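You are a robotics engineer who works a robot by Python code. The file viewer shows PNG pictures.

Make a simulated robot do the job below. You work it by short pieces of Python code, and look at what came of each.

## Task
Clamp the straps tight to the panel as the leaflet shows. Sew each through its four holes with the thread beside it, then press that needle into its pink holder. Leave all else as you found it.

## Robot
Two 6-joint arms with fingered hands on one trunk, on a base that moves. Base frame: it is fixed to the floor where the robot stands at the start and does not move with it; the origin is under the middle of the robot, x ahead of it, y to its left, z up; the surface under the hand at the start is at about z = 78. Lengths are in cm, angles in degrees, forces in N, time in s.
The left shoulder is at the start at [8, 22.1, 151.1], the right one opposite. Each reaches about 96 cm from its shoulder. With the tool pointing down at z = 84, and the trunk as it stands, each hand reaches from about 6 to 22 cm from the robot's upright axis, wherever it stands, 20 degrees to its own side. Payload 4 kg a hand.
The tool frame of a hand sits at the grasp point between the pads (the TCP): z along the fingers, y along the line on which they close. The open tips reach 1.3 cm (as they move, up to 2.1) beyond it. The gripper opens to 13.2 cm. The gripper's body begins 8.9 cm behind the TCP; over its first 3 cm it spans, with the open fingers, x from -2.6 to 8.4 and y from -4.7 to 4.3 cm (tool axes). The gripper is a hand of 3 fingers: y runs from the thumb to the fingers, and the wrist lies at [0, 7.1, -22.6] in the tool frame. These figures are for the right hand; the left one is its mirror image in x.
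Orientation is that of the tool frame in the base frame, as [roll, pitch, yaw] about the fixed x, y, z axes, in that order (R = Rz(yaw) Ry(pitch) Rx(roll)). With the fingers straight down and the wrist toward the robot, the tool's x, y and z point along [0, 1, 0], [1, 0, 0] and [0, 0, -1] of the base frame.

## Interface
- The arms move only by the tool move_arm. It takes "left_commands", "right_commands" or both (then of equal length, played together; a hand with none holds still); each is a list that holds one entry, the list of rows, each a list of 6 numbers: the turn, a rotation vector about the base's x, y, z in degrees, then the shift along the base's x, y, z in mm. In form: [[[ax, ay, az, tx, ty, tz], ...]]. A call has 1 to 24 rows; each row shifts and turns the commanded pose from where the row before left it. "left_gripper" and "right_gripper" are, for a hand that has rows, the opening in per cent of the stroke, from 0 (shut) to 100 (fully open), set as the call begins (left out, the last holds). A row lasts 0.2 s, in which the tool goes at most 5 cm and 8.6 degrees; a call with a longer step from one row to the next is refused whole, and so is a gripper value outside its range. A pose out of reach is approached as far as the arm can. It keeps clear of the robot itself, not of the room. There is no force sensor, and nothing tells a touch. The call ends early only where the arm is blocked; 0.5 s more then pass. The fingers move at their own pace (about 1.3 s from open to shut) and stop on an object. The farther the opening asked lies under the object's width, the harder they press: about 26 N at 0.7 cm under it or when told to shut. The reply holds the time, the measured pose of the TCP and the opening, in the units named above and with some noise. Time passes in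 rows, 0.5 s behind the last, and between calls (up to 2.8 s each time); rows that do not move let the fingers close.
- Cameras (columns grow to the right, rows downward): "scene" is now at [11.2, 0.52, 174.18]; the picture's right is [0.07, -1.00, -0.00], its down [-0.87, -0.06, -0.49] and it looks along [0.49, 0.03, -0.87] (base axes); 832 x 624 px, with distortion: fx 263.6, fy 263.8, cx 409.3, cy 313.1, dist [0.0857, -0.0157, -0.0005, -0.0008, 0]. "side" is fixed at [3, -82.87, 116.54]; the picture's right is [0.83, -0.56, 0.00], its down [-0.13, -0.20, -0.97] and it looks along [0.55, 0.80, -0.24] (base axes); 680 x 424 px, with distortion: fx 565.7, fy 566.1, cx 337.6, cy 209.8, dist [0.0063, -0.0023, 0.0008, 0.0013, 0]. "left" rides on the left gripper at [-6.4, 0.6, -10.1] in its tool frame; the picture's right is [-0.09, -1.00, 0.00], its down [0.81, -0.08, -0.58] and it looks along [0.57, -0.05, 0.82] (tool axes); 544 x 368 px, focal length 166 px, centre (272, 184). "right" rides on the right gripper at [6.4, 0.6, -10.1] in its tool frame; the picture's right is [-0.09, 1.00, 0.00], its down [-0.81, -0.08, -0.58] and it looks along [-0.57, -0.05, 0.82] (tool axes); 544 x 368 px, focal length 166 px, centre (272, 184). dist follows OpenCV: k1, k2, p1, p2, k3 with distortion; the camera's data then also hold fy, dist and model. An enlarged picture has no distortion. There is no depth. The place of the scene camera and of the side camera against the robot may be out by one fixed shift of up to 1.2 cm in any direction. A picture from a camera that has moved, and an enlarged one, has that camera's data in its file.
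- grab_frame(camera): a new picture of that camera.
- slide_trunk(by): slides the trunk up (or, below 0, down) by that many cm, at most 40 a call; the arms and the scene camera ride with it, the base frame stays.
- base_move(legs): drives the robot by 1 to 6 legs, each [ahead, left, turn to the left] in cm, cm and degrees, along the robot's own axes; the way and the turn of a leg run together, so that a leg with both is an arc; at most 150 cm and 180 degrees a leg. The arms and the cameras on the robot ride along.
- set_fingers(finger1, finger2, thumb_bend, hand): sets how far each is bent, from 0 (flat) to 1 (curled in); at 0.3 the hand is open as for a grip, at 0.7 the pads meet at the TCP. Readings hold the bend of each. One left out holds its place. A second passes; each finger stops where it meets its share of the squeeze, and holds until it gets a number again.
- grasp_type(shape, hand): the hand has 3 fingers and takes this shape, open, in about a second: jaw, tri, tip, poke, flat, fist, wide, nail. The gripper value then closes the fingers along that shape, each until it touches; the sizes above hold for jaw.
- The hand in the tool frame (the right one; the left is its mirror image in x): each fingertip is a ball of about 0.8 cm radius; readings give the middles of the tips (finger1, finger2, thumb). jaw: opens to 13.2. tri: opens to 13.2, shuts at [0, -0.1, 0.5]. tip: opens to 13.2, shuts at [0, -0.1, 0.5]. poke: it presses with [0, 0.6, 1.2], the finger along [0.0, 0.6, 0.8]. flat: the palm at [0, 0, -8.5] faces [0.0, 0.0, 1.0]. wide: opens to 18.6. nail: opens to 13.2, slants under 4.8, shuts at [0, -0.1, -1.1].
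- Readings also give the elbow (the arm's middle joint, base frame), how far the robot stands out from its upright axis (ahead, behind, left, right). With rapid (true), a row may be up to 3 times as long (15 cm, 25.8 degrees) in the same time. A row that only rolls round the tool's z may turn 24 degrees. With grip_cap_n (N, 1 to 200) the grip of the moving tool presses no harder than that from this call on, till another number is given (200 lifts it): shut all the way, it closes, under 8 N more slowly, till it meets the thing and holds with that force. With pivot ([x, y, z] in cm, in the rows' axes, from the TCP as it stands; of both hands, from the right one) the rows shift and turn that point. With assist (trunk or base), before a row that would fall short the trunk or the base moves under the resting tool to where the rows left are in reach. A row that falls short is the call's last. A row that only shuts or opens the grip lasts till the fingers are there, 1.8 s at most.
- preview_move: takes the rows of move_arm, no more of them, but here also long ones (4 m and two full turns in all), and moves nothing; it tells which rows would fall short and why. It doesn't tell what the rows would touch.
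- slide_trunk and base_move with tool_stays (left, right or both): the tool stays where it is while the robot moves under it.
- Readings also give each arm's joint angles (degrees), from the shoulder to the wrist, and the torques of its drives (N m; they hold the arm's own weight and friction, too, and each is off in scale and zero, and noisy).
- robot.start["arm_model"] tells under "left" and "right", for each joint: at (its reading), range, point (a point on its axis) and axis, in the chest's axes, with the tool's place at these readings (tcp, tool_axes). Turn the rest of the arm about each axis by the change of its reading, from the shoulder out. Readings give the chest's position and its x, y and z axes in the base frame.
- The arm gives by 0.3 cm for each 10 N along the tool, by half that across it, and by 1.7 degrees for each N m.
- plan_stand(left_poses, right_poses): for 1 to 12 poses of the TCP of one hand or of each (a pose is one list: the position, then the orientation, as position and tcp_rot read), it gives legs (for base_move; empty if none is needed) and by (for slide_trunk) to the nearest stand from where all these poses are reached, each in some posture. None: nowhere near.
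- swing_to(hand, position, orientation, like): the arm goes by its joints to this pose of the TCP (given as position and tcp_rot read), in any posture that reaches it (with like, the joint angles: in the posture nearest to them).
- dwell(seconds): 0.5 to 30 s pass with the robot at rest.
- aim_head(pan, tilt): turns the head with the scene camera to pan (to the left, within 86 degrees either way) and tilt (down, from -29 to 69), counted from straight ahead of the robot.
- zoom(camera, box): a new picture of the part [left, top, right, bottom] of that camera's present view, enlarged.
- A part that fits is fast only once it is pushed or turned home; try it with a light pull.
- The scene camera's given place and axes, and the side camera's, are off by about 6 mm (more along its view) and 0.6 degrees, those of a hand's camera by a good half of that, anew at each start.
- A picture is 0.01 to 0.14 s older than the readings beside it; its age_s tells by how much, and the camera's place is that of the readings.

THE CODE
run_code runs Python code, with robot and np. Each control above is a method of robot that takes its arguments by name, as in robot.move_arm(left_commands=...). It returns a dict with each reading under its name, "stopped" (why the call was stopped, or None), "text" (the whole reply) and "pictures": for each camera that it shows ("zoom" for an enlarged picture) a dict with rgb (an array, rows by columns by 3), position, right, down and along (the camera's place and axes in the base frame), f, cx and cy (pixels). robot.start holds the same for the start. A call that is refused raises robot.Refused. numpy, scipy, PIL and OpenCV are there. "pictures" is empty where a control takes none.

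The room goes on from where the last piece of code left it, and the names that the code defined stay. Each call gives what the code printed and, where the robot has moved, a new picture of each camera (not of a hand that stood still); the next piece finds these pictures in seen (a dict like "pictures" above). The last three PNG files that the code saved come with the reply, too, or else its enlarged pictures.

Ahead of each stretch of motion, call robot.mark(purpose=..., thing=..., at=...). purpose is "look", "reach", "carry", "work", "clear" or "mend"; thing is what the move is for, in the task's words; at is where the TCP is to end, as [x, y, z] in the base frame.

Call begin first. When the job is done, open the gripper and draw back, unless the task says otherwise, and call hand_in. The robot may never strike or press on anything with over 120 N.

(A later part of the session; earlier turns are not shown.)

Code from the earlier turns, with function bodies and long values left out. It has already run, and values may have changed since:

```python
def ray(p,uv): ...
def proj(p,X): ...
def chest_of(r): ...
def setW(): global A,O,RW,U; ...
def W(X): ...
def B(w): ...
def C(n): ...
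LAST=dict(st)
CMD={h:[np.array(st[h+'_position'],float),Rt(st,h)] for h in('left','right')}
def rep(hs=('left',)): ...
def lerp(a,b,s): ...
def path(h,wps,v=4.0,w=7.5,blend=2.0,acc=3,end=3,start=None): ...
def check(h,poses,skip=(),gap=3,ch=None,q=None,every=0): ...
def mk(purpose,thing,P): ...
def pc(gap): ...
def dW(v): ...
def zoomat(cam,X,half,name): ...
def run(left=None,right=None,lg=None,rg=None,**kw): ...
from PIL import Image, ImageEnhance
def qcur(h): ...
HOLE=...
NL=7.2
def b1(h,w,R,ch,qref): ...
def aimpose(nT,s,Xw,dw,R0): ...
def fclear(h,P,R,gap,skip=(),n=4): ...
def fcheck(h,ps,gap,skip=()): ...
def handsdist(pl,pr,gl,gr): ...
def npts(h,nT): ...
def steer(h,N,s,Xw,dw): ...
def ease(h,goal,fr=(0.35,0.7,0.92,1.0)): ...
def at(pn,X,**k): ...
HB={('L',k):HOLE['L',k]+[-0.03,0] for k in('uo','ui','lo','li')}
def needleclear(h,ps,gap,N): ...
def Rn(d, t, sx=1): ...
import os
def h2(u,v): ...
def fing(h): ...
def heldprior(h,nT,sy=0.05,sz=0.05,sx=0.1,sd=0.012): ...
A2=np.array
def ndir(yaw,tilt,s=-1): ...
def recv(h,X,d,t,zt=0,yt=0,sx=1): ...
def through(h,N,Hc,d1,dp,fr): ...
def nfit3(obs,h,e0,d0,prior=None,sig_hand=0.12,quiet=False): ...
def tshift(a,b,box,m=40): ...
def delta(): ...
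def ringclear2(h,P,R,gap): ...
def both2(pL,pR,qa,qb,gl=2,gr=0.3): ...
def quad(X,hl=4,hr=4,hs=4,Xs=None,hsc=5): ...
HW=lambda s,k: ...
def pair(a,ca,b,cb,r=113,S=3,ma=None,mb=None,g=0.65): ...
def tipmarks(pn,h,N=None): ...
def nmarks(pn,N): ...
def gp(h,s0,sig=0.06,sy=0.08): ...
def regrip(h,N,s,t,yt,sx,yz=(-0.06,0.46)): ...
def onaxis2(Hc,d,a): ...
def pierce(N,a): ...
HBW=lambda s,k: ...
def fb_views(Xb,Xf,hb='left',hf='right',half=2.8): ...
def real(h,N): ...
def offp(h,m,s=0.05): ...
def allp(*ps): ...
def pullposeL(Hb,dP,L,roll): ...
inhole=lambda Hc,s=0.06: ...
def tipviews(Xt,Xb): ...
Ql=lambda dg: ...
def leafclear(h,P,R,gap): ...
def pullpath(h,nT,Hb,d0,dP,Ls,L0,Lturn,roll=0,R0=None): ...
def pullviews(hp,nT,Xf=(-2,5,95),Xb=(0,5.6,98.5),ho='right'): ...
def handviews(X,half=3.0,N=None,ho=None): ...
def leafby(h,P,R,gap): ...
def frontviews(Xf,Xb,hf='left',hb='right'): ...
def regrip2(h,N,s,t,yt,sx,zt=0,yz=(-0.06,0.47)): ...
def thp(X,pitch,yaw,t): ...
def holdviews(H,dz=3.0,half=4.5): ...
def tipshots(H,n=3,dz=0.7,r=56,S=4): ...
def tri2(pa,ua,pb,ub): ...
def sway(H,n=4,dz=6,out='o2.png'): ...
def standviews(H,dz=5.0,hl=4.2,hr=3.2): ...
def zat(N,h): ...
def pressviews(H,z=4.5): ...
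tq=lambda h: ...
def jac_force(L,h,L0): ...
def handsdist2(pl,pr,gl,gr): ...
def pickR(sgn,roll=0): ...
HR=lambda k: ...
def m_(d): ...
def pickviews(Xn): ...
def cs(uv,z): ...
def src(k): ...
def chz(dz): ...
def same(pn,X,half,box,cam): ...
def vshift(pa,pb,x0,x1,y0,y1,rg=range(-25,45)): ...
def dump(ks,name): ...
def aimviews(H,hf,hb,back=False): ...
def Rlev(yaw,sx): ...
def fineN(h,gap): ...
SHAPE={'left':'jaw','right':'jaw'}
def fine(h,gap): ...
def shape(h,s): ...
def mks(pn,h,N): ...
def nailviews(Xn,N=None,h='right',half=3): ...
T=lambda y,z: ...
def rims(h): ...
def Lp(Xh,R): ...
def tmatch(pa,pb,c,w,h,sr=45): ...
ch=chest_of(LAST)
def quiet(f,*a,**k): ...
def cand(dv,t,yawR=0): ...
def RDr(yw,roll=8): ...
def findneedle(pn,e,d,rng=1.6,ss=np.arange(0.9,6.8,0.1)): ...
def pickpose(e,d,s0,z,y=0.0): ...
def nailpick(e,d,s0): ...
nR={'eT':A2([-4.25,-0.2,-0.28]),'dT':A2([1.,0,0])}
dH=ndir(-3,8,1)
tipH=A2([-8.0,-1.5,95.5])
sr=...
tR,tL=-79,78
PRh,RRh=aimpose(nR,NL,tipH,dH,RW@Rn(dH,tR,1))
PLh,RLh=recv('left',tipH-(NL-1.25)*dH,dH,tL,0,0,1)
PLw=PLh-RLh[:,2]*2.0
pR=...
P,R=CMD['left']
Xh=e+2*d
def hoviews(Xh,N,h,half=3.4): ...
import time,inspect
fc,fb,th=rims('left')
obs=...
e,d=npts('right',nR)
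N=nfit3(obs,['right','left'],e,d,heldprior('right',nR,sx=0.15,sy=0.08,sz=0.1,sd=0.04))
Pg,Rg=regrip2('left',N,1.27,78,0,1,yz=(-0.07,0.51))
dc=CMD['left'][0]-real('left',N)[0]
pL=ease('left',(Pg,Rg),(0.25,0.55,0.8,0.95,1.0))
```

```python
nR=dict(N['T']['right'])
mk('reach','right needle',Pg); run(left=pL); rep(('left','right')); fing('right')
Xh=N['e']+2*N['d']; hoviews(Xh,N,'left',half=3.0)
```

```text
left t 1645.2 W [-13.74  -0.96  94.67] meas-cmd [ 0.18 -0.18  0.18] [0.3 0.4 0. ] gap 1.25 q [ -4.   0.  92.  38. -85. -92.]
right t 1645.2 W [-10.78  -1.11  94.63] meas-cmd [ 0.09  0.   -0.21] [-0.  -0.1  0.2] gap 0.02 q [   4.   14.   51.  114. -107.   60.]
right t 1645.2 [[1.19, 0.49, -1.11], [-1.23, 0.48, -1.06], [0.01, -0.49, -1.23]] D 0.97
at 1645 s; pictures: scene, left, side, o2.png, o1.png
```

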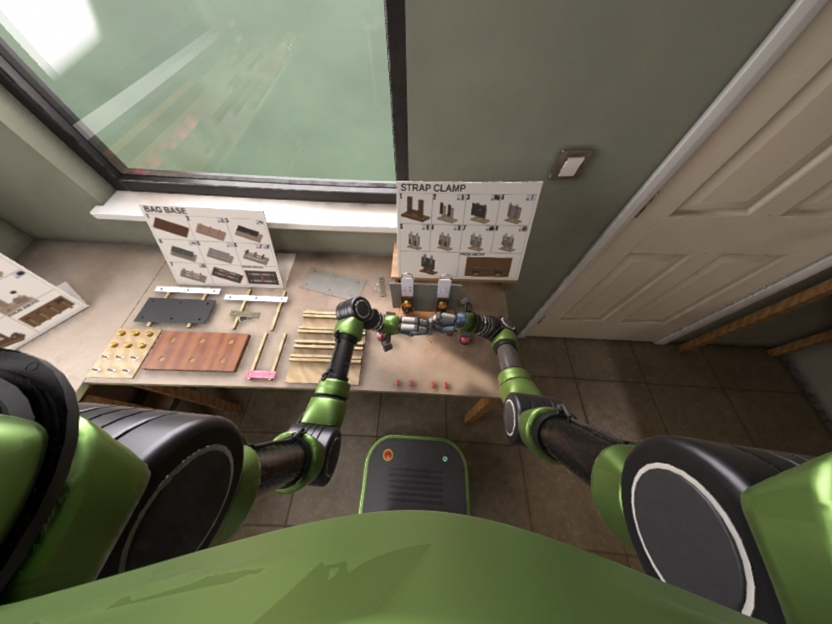

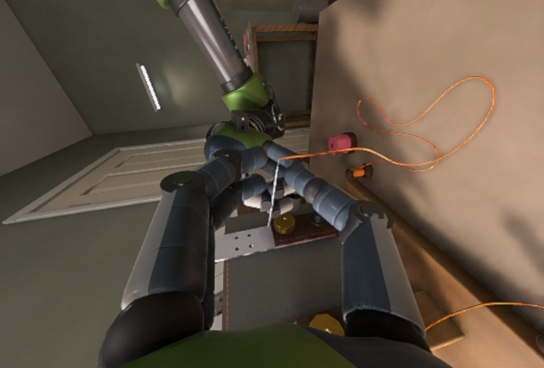

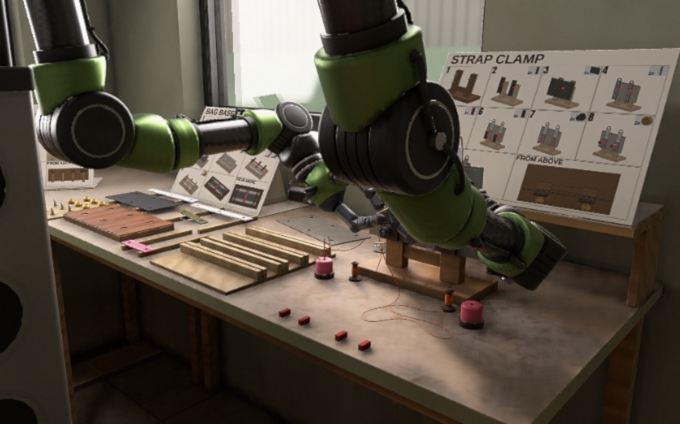

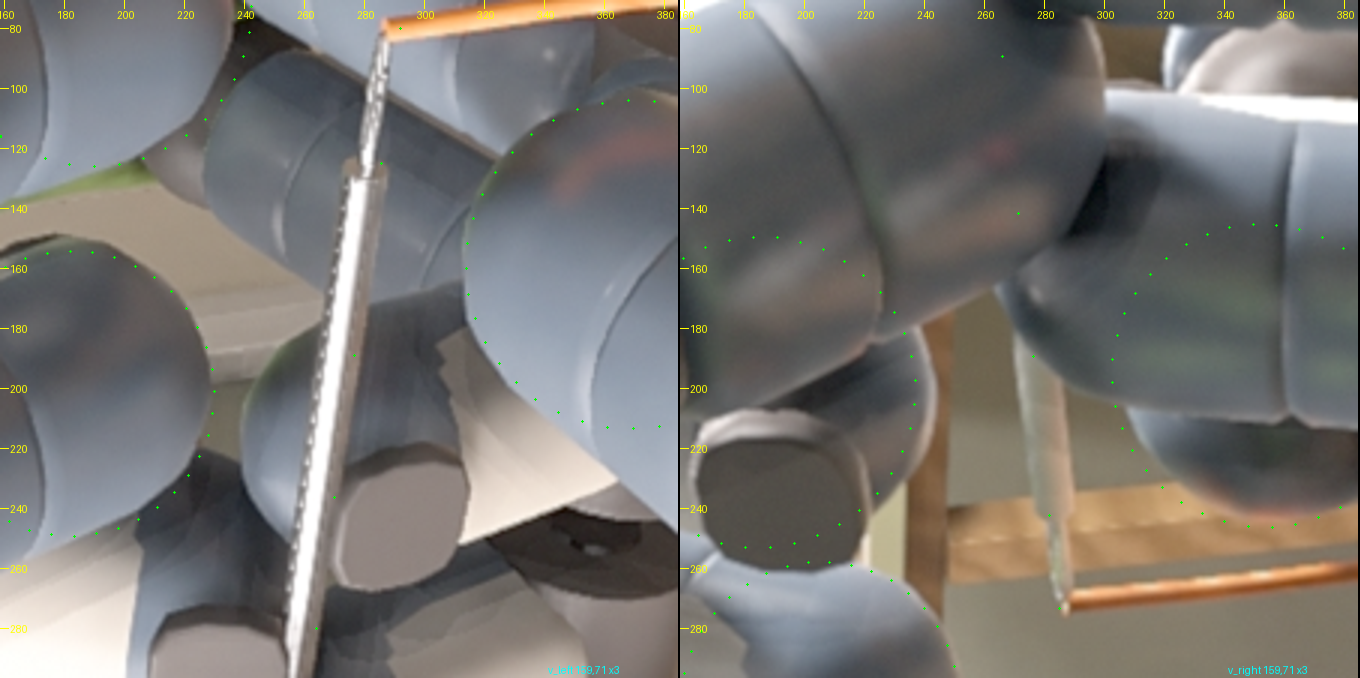

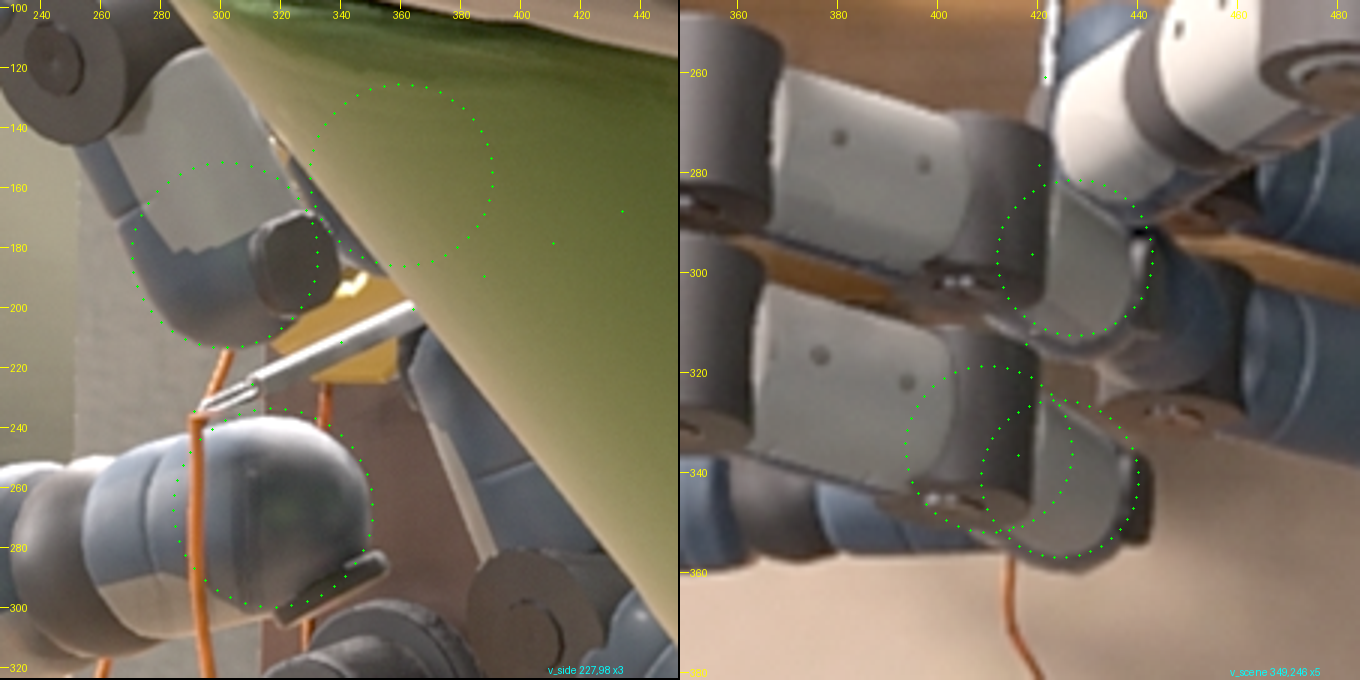

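```python
fc,fb,th=rims('left')
obs=[('v_left','eye',(287.3,79.5),1.5),('v_left','sh',(281,127.7),1.5),('v_left','on',(272.3,204.3)),('v_left','on',(260,284.3)),('v_left',th,(313.3,154.3),1.5),('v_left',fb,(229.3,197.7),1.5),('v_left',fc,(192.3,127),2),
('v_right','eye',(287.7,273.3),1.5),('v_right','sh',(284,243.3),1.5),('v_right','on',(278.3,191)),('v_right',th,(355.7,243.3),2),
('v_side','eye',(292.7,235.3),1.5),('v_side','sh',(312,226.3),1.5),('v_side','on',(360.3,203.3)),('v_side',th,(317,237),1.5),('v_side',th,(348.7,271.3),1.5),('v_side',fc,(302,213.7),1.5),('v_side',fc,(270,176),2)]
e,d=npts('right',nR)
N=nfit3(obs,['right','left'],e,d,heldprior('right',nR,sx=0.08,sy=0.05,sz=0.06,sd=0.02))
print(handsdist2(real('left',N),real('right',N),-0.2,-0.6))
print(LAST['left_fingertips'])
```

```text
eye [-15.07  -1.34  94.24] tip [-7.94 -1.56 95.22] dir [0.99, -0.03, 0.135] 
  offs L [-0.1  0.  -0. ] R [0.08 0.05 0.07] side [ 0.   -0.01 -0.01] scene [0. 0. 0.] 
  res [ 0.4  0.9  0.5 -1.4 -1.1  0.4  0.6 -0.3  0.5 -0.4  0.1 -0.1 -0.8 -0.2 -0.7  0.1  0.1 -0.  -0.   0.1 -0.9  0.  -1.1 -0.1  0.   0.4 -0.1 -0.  -0.1
  0.5]
   right tool: s at thumb 4.44 (from tip 2.76) y,z there [-0.17 -0.33] dir [1.0, 0.002, 0.018] sd [0.05 0.02 0.06]
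   left tool: s at thumb 1.22 (from tip 5.98) y,z there [-0.08  0.48] dir [1.0, 0.002, -0.007] sd [0.02 0.01 0.03]
(0.07, 'fing', 'fing')
[[-1.19, 1.49, 0.54], [1.25, 1.4, 0.56], [0.13, -1.51, 0.41]]
at 1645 s; pictures: none, as the robot has not moved
```

```python
nL=dict(N['T']['left'])
run(left=[tuple(CMD['left'])],lg=0,grip_cap_n=5); D=fing('left'); fing('right')
if D>1.38:
    P,R=CMD['right']; Pr=P-R[:,2]*4.5
    mk('clear','right needle',Pr)
    run(left=[tuple(CMD['left'])],right=[(P,R)]*2+ease('right',(Pr,R),(0.15,0.42,0.75,1.0)),lg=0,rg=pc(2.4),grip_cap_n=3); fing('left'); rep(('left','right'))
e,d=npts('left',nL); Nn={'e':e,'d':d,'off':{'left':np.zeros(3),'right':np.zeros(3)}}
hoviews(e+3*d,Nn,'left',half=4.6)
```

```text
left t 1646.5 [[-1.12, 0.68, 0.53], [1.17, 0.63, 0.59], [0.06, -0.74, 0.4]] D 1.40
right t 1646.5 [[1.19, 0.49, -1.11], [-1.23, 0.48, -1.06], [0.02, -0.53, -1.39]] D 1.02
left t 1649.0 [[-1.12, 0.68, 0.53], [1.17, 0.58, 0.66], [0.01, -0.92, 0.43]] D 1.55
left t 1649.0 W [-13.75  -0.98  94.69] meas-cmd [ 0.18 -0.2   0.2 ] [0.2 0.4 0.2] gap 0.0 q [ -4.   0.  92.  38. -85. -92.]
right t 1649.0 W [-11.06  -5.53  95.39] meas-cmd [ 0.16 -0.01 -0.3 ] [ 0.1 -0.   0.2] gap 2.4 q [  10.   13.   53.  113. -111.   64.]
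at 1649 s; pictures: scene, right, left, side, o2.png, o1.png
```

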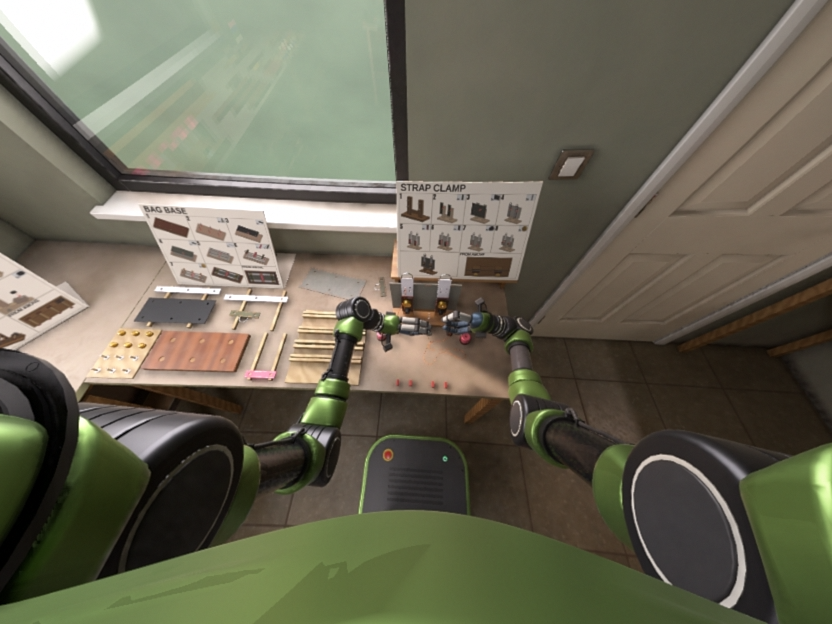

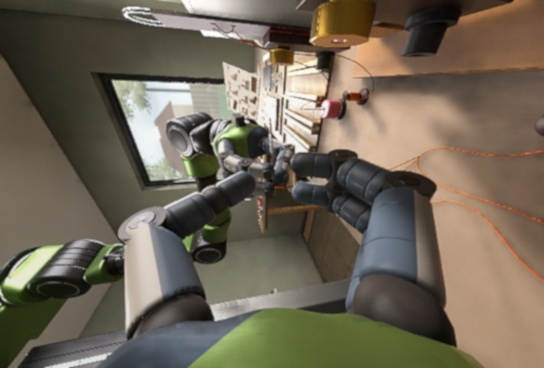

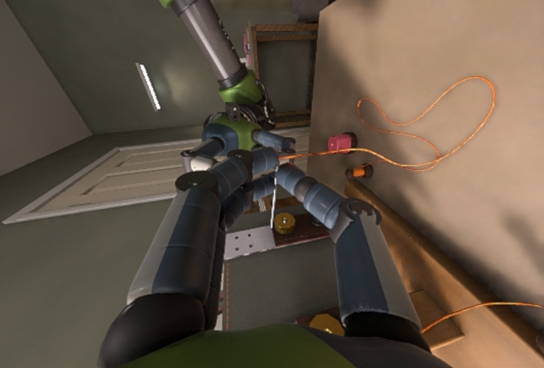

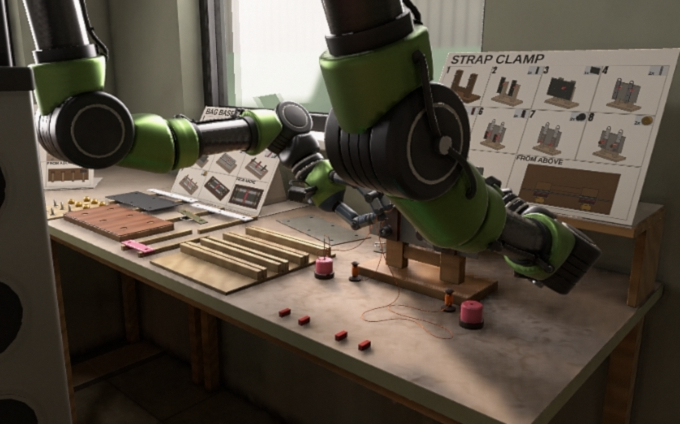

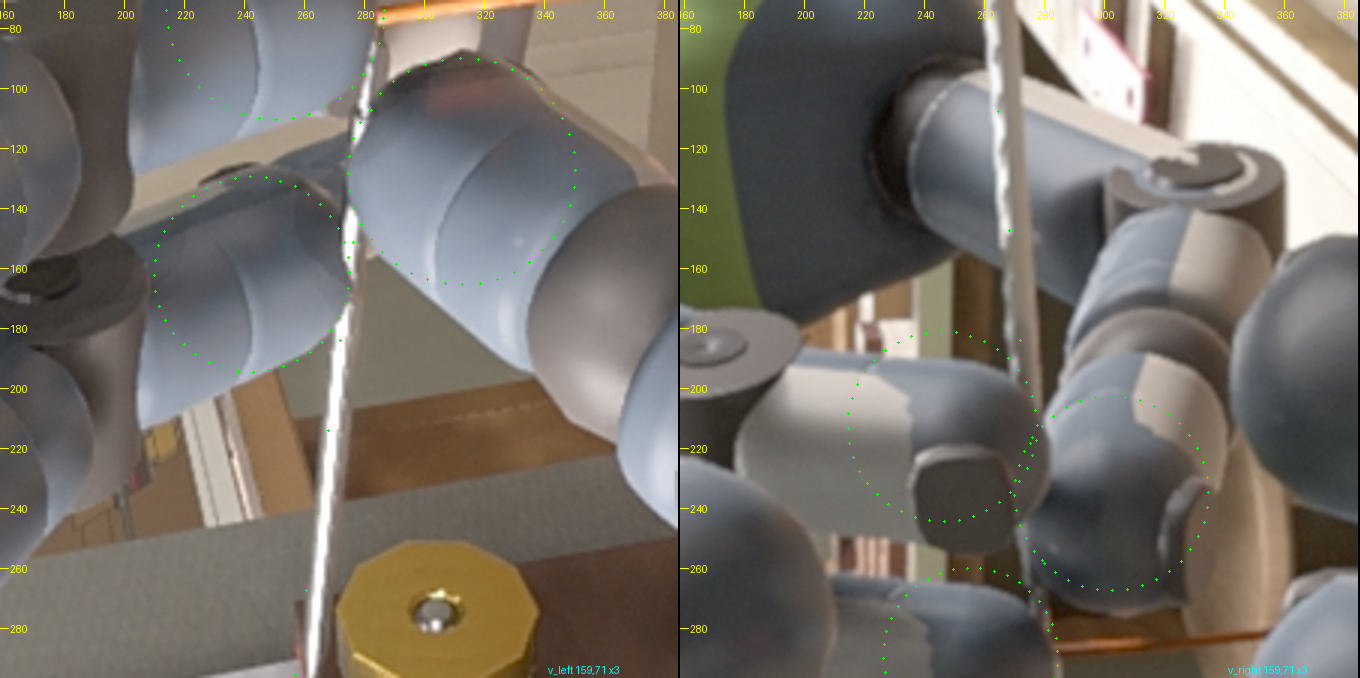

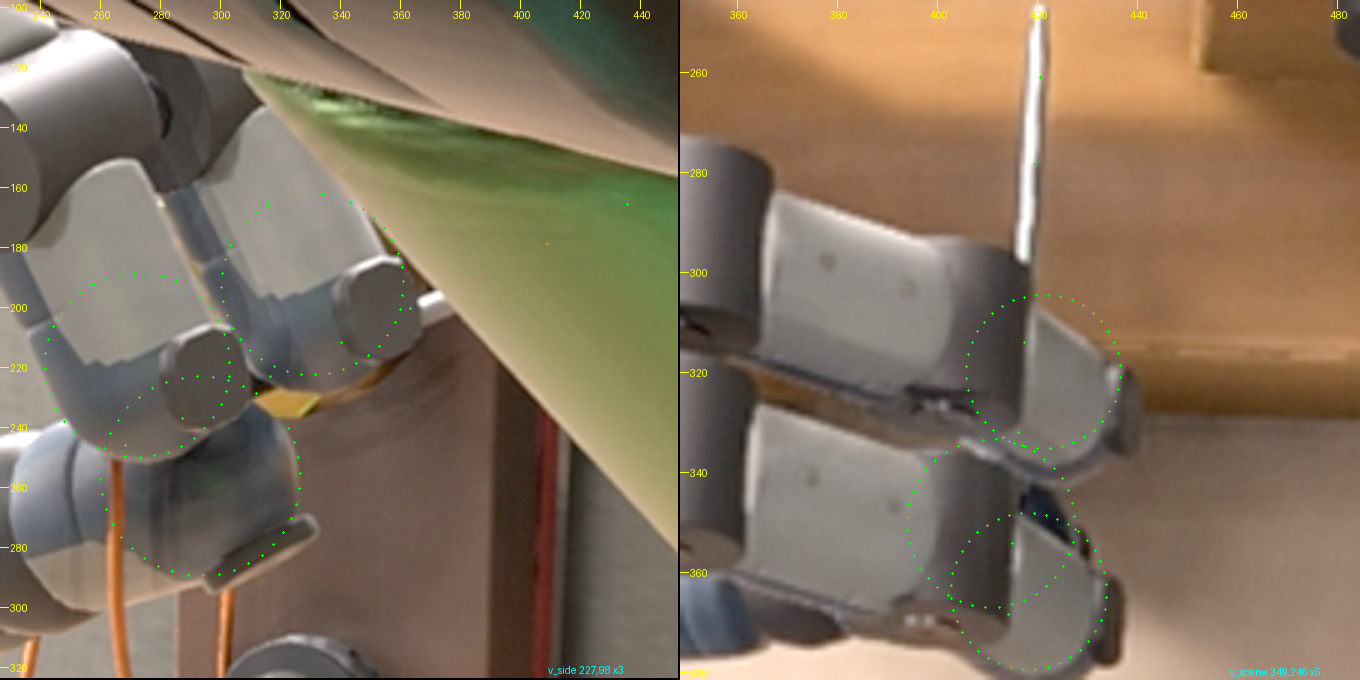

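```python
fc,fb,th=rims('left')
obs=[('v_left','on',(283.7,86)),('v_left','on',(271,204.3)),('v_left','on',(263.3,291)),('v_left','eye',(286.5,75.5),2.5),
('v_right','on',(266.7,87.7)),('v_right','on',(273.7,184.3)),('v_right',th,(335,244),2),('v_right',fb,(248,190.5),2),('v_right',th,(306,274),2),
('v_side','on',(370.3,199.7)),('v_side',th,(326.5,257),1.5),('v_side',fc,(270,251.5),1.5),('v_scene','on',(420.8,250)),('v_scene','on',(418,296))]
Nprev=N; N=nfit3(obs,['left'],N['e'],N['d'],allp(heldprior('left',nL,sx=0.05,sy=0.08,sz=0.08,sd=0.05),offp('left',[-0.1,0,0],0.05)))
nL1=dict(N['T']['left'])
H1=HR('uo'); dE=ndir(2,4,1); d1=ndir(4.5,7.5,1); ch=chest_of(LAST)
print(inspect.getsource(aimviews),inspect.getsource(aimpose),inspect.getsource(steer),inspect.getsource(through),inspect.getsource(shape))
P1,R1=aimpose(nL1,NL,onaxis2(H1,dE,-1.75),dE,RW@Rn(dE,38,1)); print(W(P1),b1('left',W(P1),R1,ch,qcur('left')))
PRb,RRb=recv('right',H1+2.9*d1,d1,-52,0,-4,1); PRb=PRb-RRb[:,2]*2.2
P0,R0=CMD['right']; SHAPE_old=SHAPE['right']; SHAPE['right']='jaw'
pR=path('right',[(B([-5.5,-14.2,103]),lerp((P0,R0),(PRb,RRb),0.3)[1]),(B([2.8,-14,103.2]),lerp((P0,R0),(PRb,RRb),0.75)[1]),(PRb,RRb)],v=3.2,blend=3,acc=3,end=4)
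check('right',pR,gap=1.4); fcheck('right',pR,1.4); print(len(pR)); 
for i in range(7): print(i,W(pR[i][0]).round(1),fclear('right',*pR[i],max(1.4,13.2-2*max(0,i-1)),n=1),ringclear2('right',*pR[i],max(1.4,13.2-2*max(0,i-1)))[1])
SHAPE['right']=SHAPE_old
pL=path('left',[(P1-dW(dE)*2.0,R1),(P1,R1)],v=1.2,w=5,blend=2,acc=3,end=4); print(len(pL)); check('left',pL,gap=0); fcheck('left',pL,0)
```

```text
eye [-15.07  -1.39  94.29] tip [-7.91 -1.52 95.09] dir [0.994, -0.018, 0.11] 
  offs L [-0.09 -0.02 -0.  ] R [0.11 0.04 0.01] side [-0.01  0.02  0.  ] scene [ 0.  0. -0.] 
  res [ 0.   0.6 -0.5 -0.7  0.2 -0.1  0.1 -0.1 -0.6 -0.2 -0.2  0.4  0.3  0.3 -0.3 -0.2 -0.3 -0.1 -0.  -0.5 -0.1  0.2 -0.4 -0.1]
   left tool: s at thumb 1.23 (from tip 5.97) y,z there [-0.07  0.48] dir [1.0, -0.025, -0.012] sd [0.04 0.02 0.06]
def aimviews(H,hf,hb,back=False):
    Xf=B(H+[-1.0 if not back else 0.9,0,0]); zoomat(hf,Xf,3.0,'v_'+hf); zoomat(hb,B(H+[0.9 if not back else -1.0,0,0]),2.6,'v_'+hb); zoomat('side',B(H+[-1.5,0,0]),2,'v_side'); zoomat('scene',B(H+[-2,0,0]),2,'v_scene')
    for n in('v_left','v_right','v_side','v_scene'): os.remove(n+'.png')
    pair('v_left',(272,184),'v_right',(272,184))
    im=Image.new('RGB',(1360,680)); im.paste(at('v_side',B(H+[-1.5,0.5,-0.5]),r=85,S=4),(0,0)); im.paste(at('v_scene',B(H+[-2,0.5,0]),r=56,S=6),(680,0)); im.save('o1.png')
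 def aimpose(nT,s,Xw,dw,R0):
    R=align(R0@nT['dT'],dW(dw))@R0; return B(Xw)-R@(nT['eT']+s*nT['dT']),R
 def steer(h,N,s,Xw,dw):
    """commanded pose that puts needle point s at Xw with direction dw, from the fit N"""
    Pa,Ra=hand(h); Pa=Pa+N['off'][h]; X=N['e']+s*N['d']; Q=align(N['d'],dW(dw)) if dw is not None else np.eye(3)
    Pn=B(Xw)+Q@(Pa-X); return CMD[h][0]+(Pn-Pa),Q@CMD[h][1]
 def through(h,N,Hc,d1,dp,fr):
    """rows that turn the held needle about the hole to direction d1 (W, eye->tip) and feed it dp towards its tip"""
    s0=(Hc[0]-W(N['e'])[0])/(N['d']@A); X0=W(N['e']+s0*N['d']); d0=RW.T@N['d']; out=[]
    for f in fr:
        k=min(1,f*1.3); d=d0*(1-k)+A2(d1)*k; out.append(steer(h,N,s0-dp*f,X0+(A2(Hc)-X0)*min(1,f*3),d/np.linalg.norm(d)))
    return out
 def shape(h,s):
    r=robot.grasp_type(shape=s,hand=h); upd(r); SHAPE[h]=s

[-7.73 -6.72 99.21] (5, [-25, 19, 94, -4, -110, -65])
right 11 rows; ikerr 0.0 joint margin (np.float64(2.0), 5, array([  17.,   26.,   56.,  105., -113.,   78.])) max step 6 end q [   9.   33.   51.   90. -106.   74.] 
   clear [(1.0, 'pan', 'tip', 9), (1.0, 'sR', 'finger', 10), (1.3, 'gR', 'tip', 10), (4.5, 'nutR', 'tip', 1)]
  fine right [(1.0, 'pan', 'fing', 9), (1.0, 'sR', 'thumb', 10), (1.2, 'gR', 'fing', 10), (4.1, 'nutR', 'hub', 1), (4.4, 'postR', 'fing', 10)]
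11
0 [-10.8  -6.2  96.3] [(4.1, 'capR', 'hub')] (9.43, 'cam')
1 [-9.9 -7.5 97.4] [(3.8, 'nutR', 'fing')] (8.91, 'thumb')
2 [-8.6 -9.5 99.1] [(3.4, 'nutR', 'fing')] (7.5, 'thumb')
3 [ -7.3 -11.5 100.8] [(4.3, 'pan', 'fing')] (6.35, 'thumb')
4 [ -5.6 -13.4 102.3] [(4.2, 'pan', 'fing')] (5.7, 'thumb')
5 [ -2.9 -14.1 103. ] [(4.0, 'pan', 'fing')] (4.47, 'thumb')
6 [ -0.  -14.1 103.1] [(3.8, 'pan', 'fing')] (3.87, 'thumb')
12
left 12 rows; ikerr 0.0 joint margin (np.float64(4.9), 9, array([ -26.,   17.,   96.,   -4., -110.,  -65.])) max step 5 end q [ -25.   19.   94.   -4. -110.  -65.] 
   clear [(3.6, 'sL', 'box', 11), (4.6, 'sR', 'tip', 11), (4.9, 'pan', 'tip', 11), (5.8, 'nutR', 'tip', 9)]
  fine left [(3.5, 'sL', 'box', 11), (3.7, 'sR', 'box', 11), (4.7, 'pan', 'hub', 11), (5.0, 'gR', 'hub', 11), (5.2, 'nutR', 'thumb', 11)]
at 1649 s; pictures: none, as the robot has not moved
```

```python
nL=dict(nL1); SHAPE['right']='jaw'
pL2=[tuple(CMD['left'])]*1+pL
m=min(handsdist(pL2[i],pR[min(i,len(pR)-1)],0,max(1.4,13.2-2*max(0,i-1)))[0] for i in range(len(pL2))); print(m); both2(pL2,pR,qcur('left'),qcur('right'),0,1.4)
assert m>1.0
mk('carry','right needle',P1); shape('right','jaw')
run(left=pL2,right=pR,lg=0,rg=pc(1.4),grip_cap_n=3); rep(('left','right')); fing('left')
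aimviews(H1,'left','right')
```

```text
5.4
arms (np.float64(3.1), 'tip', 'tip') [3.1, 4.2, 6.2, 7.9, 9.6, 10.8, 11.7, 11.7, 9.9, 8.3, 7.1, 6.5, 6.2] 
 hands [2.8, 3.9, 5.8, 7.6, 9.2, 10.2, 11.1, 11.2, 9.6, 8.1, 7.0, 6.5, 6.2]
left t 1653.7 W [-7.67 -6.96 99.26] meas-cmd [ 0.07 -0.24  0.05] [-0.  -0.1 -0.1] gap 0.0 q [ -26.   18.   95.   -4. -110.  -65.]
right t 1653.7 W [  2.47  -8.5  100.87] meas-cmd [ 0.22  0.14 -0.3 ] [-0.1  0.   0.1] gap 1.35 q [   9.   33.   52.   90. -106.   74.]
left t 1653.7 [[-1.12, 0.68, 0.53], [1.17, 0.58, 0.66], [0.01, -0.92, 0.43]] D 1.55
at 1654 s; pictures: scene, right, left, side, o2.png, o1.png
```

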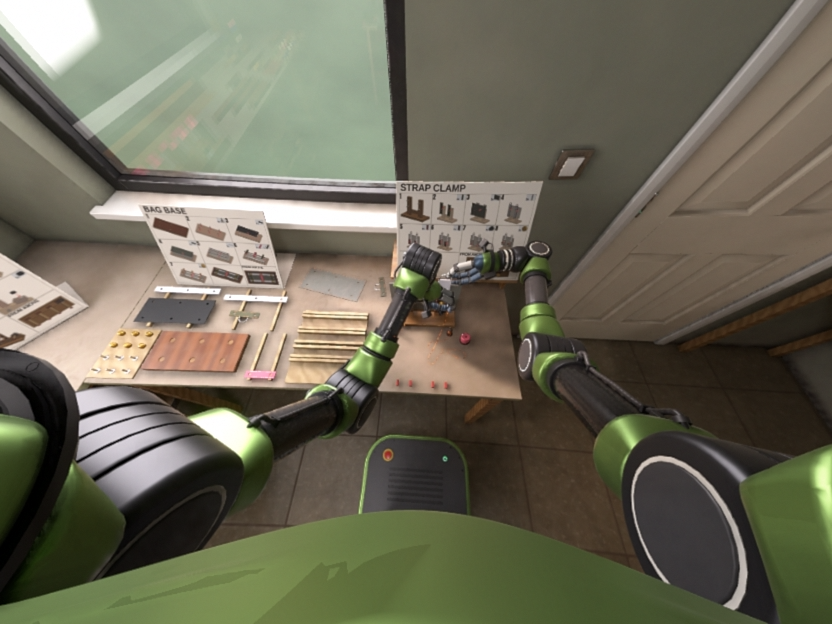

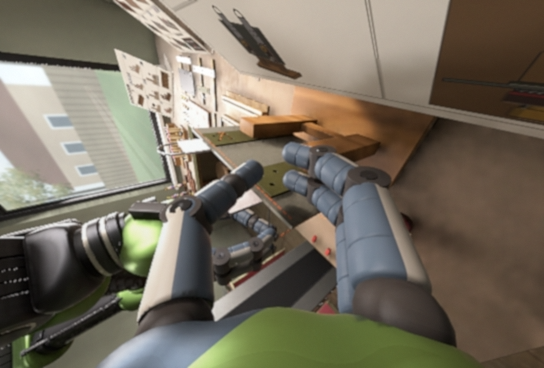

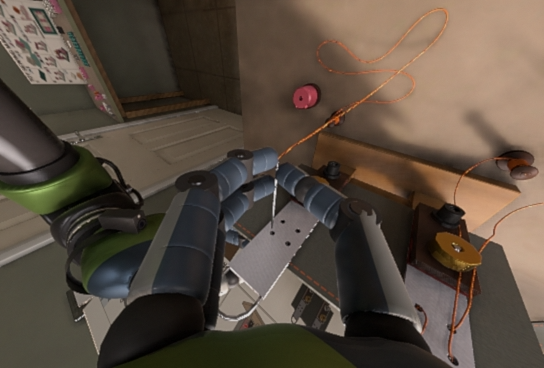

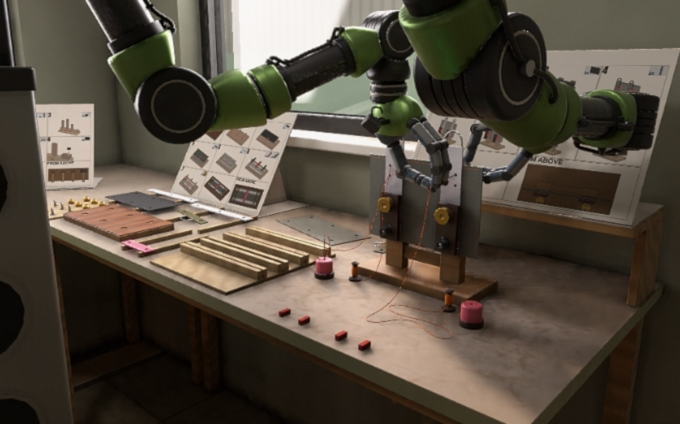

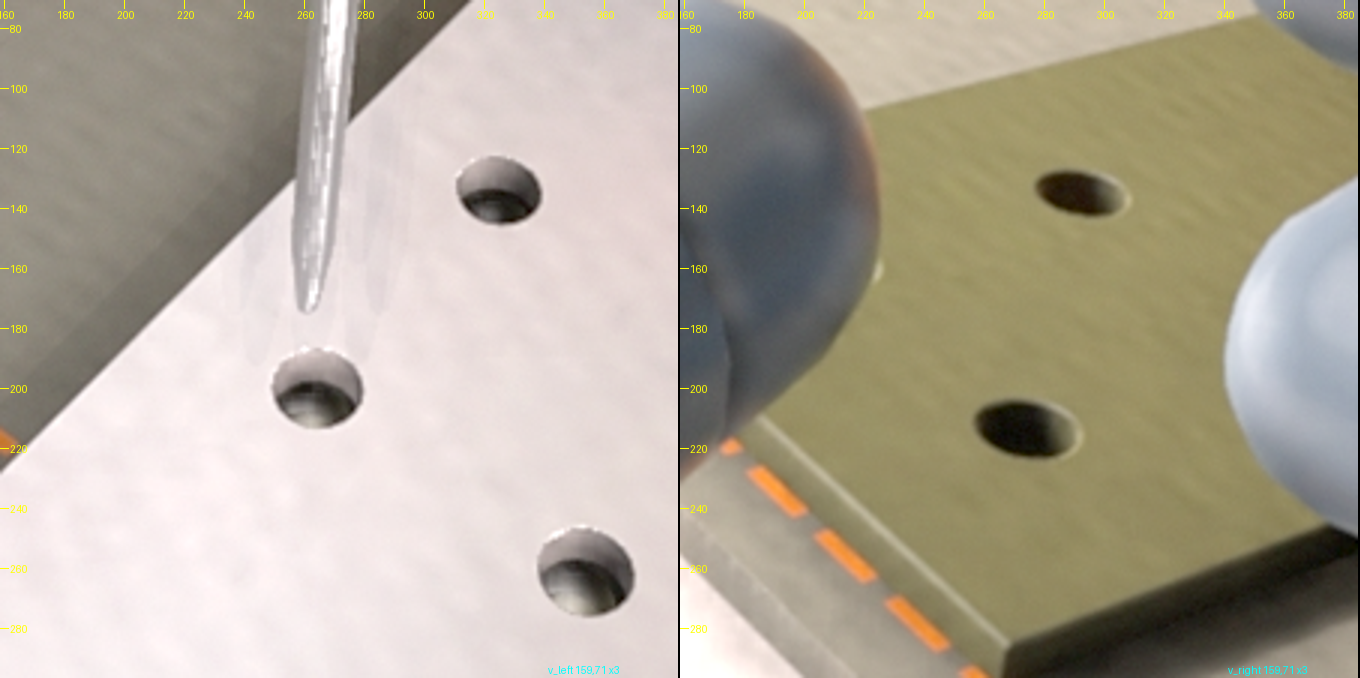

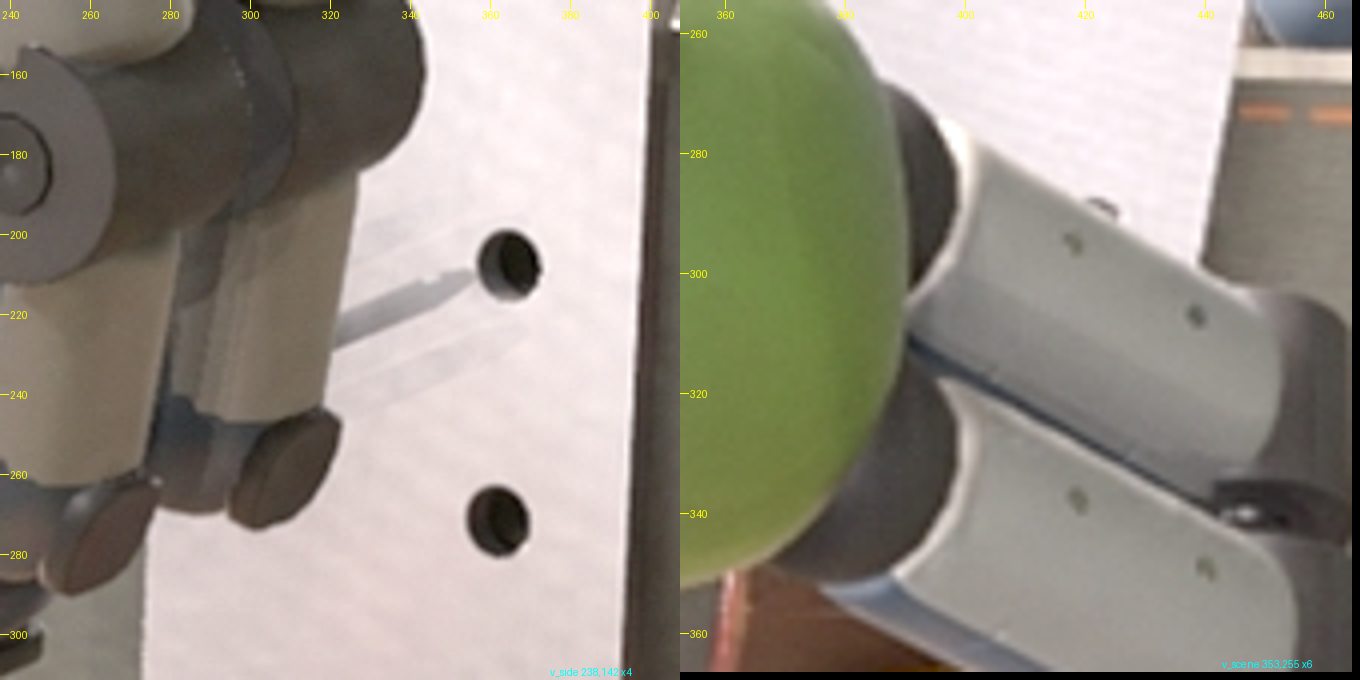

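```python
HWR=lambda k:A2([-0.95,*HOLE[('R',k)]]); HBR=lambda k:A2([-0.2,*HOLE[('R',k)]])
for k in('uo','lo','ui','li'): print(k,proj(C('v_left'),B(HWR(k))).round(1),proj(C('v_side'),B(HWR(k))).round(1),proj(C('v_right'),B(HBR(k))).round(1))
obs=[('v_left','tip',(261.3,174.7)),('v_left','on',(270,87.7)),('v_left','on',(264.3,144.3)),('v_left',HWR('uo'),(264.7,200.3)),('v_left',HWR('lo'),(325,134.3),1.5),('v_left',HWR('ui'),(354.3,261),1.5),
('v_side',HWR('uo'),(365.3,208.3)),('v_side',HWR('lo'),(362.5,272.3)),('v_side','tip',(357,210),2),('v_side','on',(323.5,224.5))]
e,d=npts('left',nL); N=nfit3(obs,['left'],e,d,heldprior('left',nL,sx=0.06,sy=0.04,sz=0.05,sd=0.02))
print(pierce(N,-0.95),pierce(N,-0.2),'want',onaxis2(H1,dE,-0.95),onaxis2(H1,dE,-0.2))
for k,uv in(('uo',(275,213.7)),):
    o,v=ray(C('v_right'),uv); o,v=W(o),RW.T@v; print('back hole seen at',o+v*(-0.2-o[0])/v[0])
o,v=ray(C('v_right'),(293,135.3)); o,v=W(o),RW.T@v; print(o+v*(-0.2-o[0])/v[0])
print(HB)
```

```text
uo [269.9 207. ] [361.8 206.2] [267.9 210.4]
lo [329.  140.4] [359.7 270.1] [354.2 183.6]
ui [359.8 267.7] [305.6 199.7] [205.2 154.8]
li [415.4 193.6] [303.7 262.8] [289.6 132.7]
eye [-8.78 -7.14 98.71] tip [-1.61 -6.81 99.31] dir [0.995, 0.046, 0.083] 
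  offs L [0.07 0.12 0.01] R [-0.  0. -0.] side [-0.03  0.07  0.04] scene [0. 0. 0.] 
  res [ 0.  -0.1 -0.3 -0.1  0.4  0.1 -0.4 -0.   0.2 -0.2 -0.6 -0.4  0.  -0.5 -0.8  0.2 -0.3  0.8 -0.4 -0.8 -0.  -0.2 -1. ]
   left tool: s at thumb 1.18 (from tip 6.02) y,z there [-0.08  0.46] dir [0.999, -0.029, -0.032] sd [0.05 0.04 0.05]
[-0.95 -6.78 99.37] [-0.2  -6.74 99.43] want [-0.95 -6.72 99.26] [-0.2  -6.7  99.31]
back hole seen at [-0.2  -6.83 99.23]
[-0.2  -5.05 97.44]
{('L', 'uo'): array([ 6.7 , 99.27]), ('L', 'ui'): array([ 4.91, 99.23]), ('L', 'lo'): array([ 6.73, 97.47]), ('L', 'li'): array([ 4.93, 97.43])}
at 1654 s; pictures: none, as the robot has not moved
```

```python
nL=dict(N['T']['left'])
g=steer('left',N,NL,onaxis2(H1,dE,-0.85),dE)
mk('work','right needle',g[0]); run(left=ease('left',g,(0.45,0.85,1.0))); rep(('left',)); fing('left')
aimviews(H1,'left','right')
```

```text
left t 1654.7 W [-6.85 -6.75 99.19] meas-cmd [ 0.13 -0.19 -0.05] [ 0.1 -0.  -0.1] gap 0.0 q [ -25.   20.   93.   -4. -110.  -66.]
left t 1654.7 [[-1.12, 0.68, 0.53], [1.17, 0.58, 0.66], [0.01, -0.92, 0.43]] D 1.55
at 1655 s; pictures: scene, left, side, o2.png, o1.png
```

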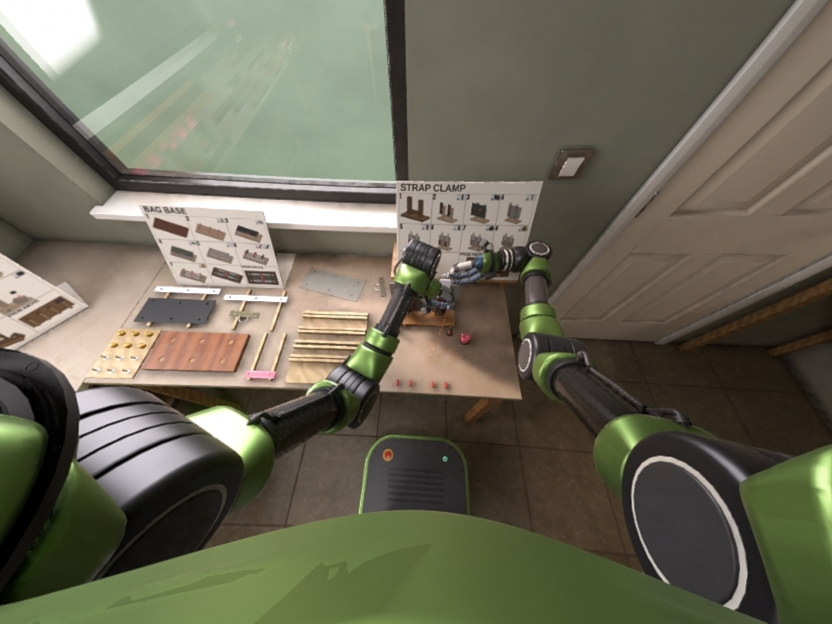

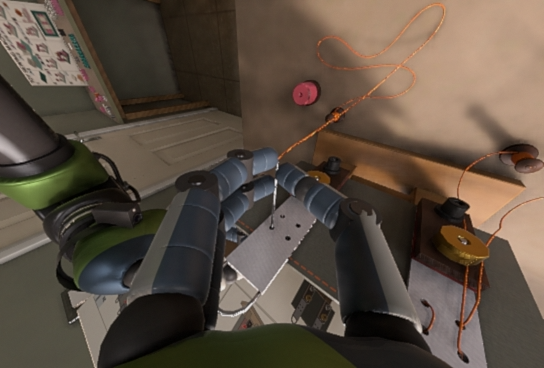

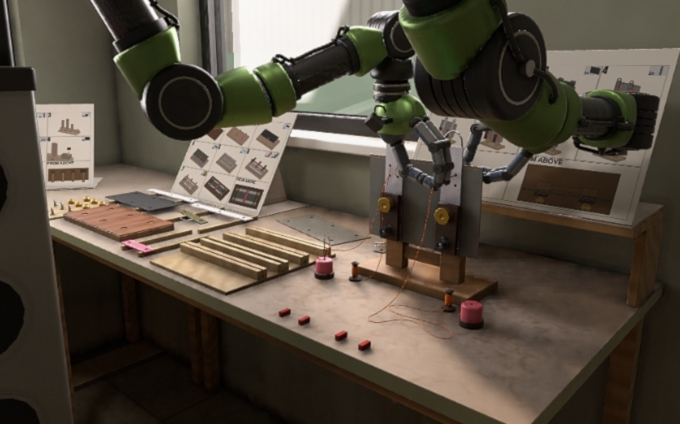

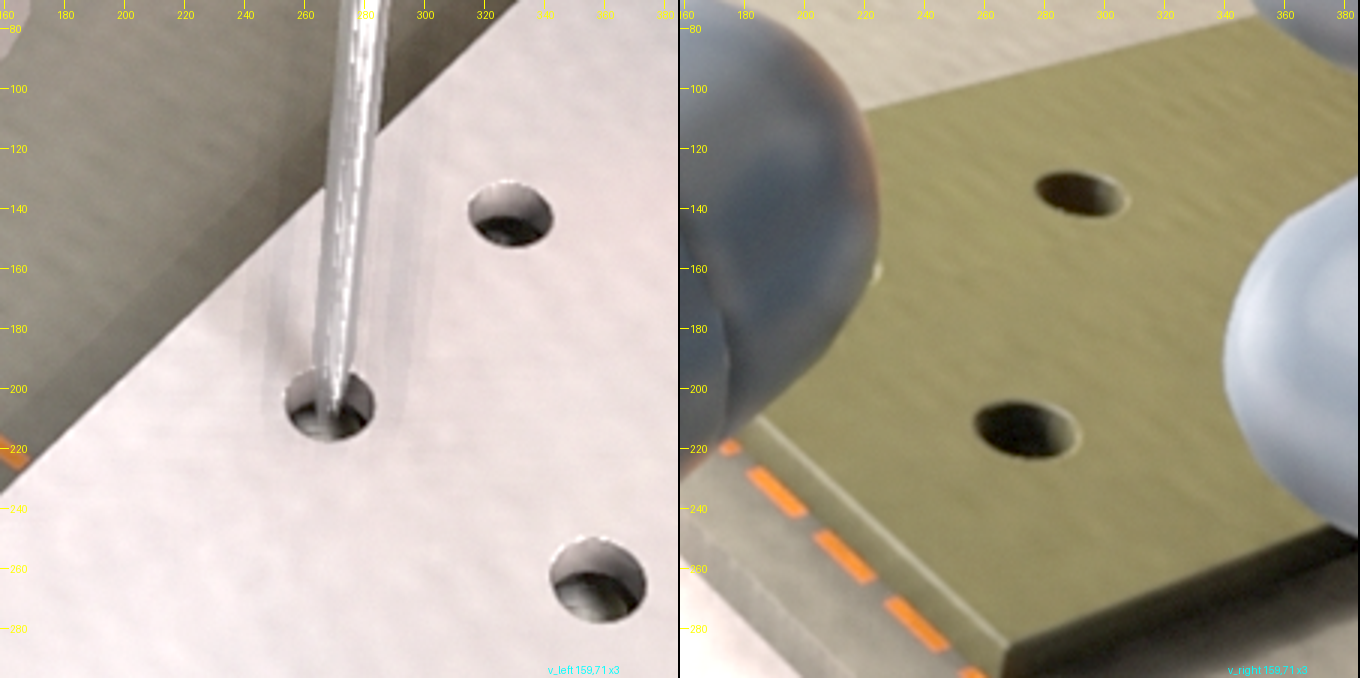

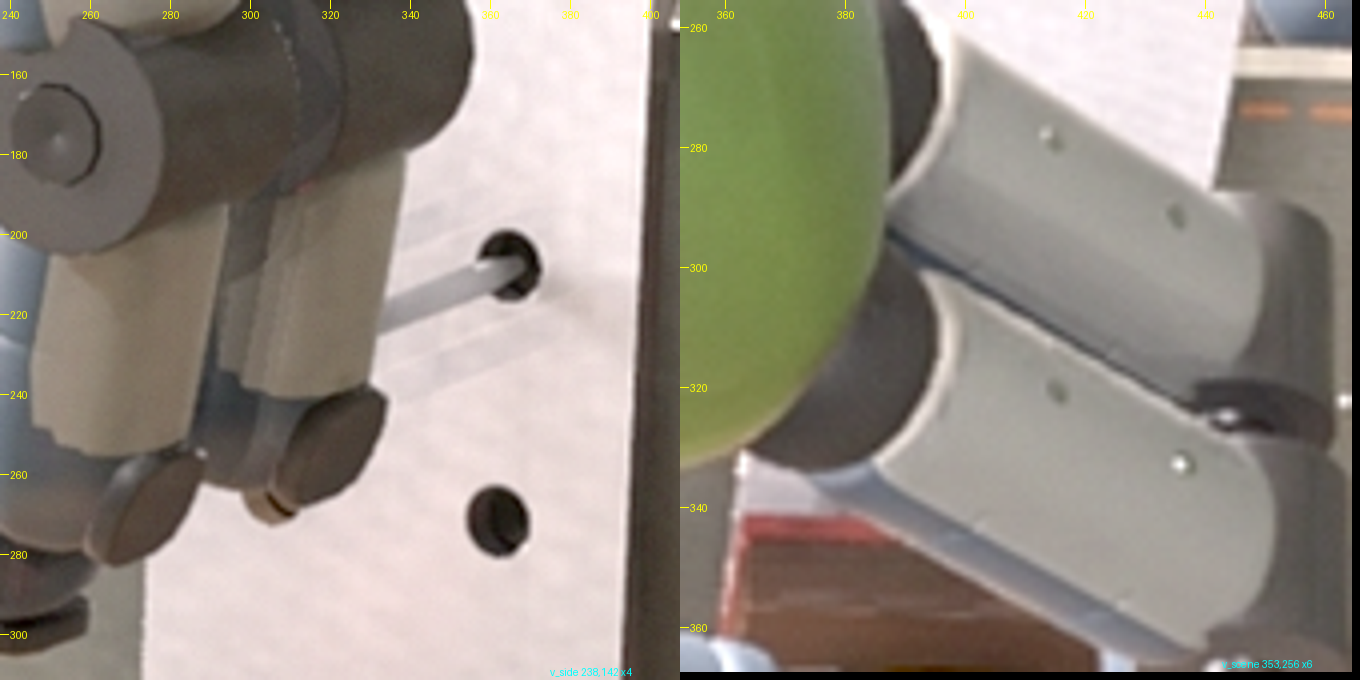

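```python
obs=[('v_left','tip',(268.3,211.7),1.5),('v_left','on',(280.7,84.3)),('v_left','on',(272.3,171)),('v_left',HWR('uo'),(269,205.7)),('v_left',HWR('lo'),(329,142.3),1.5),('v_left',HWR('ui'),(358.3,264.3),1.5),
('v_side',HWR('uo'),(365.3,208.3)),('v_side',HWR('lo'),(362.5,272.3)),('v_side','tip',(369.5,208.5),2),('v_side','on',(334.3,221.3)),('v_right',HBR('uo'),(275,213.7),1.5),('v_right',HBR('li'),(293,135.3),1.5)]
e,d=npts('left',nL); N=nfit3(obs,['left'],e,d,heldprior('left',nL,sx=0.05,sy=0.04,sz=0.05,sd=0.02))
print(pierce(N,-0.95),pierce(N,-0.2),'want',onaxis2(H1,dE,-0.95),onaxis2(H1,dE,-0.2))
if np.abs(pierce(N,-0.6)-H1).max()<0.09:
    nL=dict(N['T']['left'])
    g=steer('left',N,NL,onaxis2(H1,dE,0.6),dE)
    run(left=ease('left',g,(0.15,0.35,0.55,0.75,0.92,1.0)),lg=0,grip_cap_n=4); rep(('left',)); fing('left')
    aimviews(H1,'left','right')
```

```text
eye [-7.95 -6.99 98.76] tip [-0.78 -6.72 99.27] dir [0.997, 0.038, 0.071] 
  offs L [0.04 0.03 0.01] R [0.03 0.07 0.06] side [-0.03  0.07  0.05] scene [0. 0. 0.] 
  res [ 0.  -0.1 -0.1 -0.1  0.1  0.1 -0.5  0.2  0.5 -0.3 -0.7 -0.3 -0.  -0.4 -0.6 -0.5 -0.5 -1.  -0.2  1.   0.1  0.4 -0.1 -0.4 -0.   0.  -0.1]
   left tool: s at thumb 1.17 (from tip 6.03) y,z there [-0.09  0.45] dir [0.999, -0.029, -0.034] sd [0.04 0.03 0.05]
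[-0.95 -6.73 99.26] [-0.2  -6.7  99.31] want [-0.95 -6.72 99.26] [-0.2  -6.7  99.31]
left t 1656.6 W [-5.45 -6.61 99.46] meas-cmd [ 0.14 -0.12  0.13] [ 0.1 -0.1  0.1] gap 0.0 q [ -24.   22.   90.   -4. -110.  -67.]
left t 1656.6 [[-1.12, 0.68, 0.53], [1.17, 0.58, 0.66], [0.01, -0.92, 0.43]] D 1.55
at 1658 s; pictures: scene, left, side, o2.png, o1.png
```

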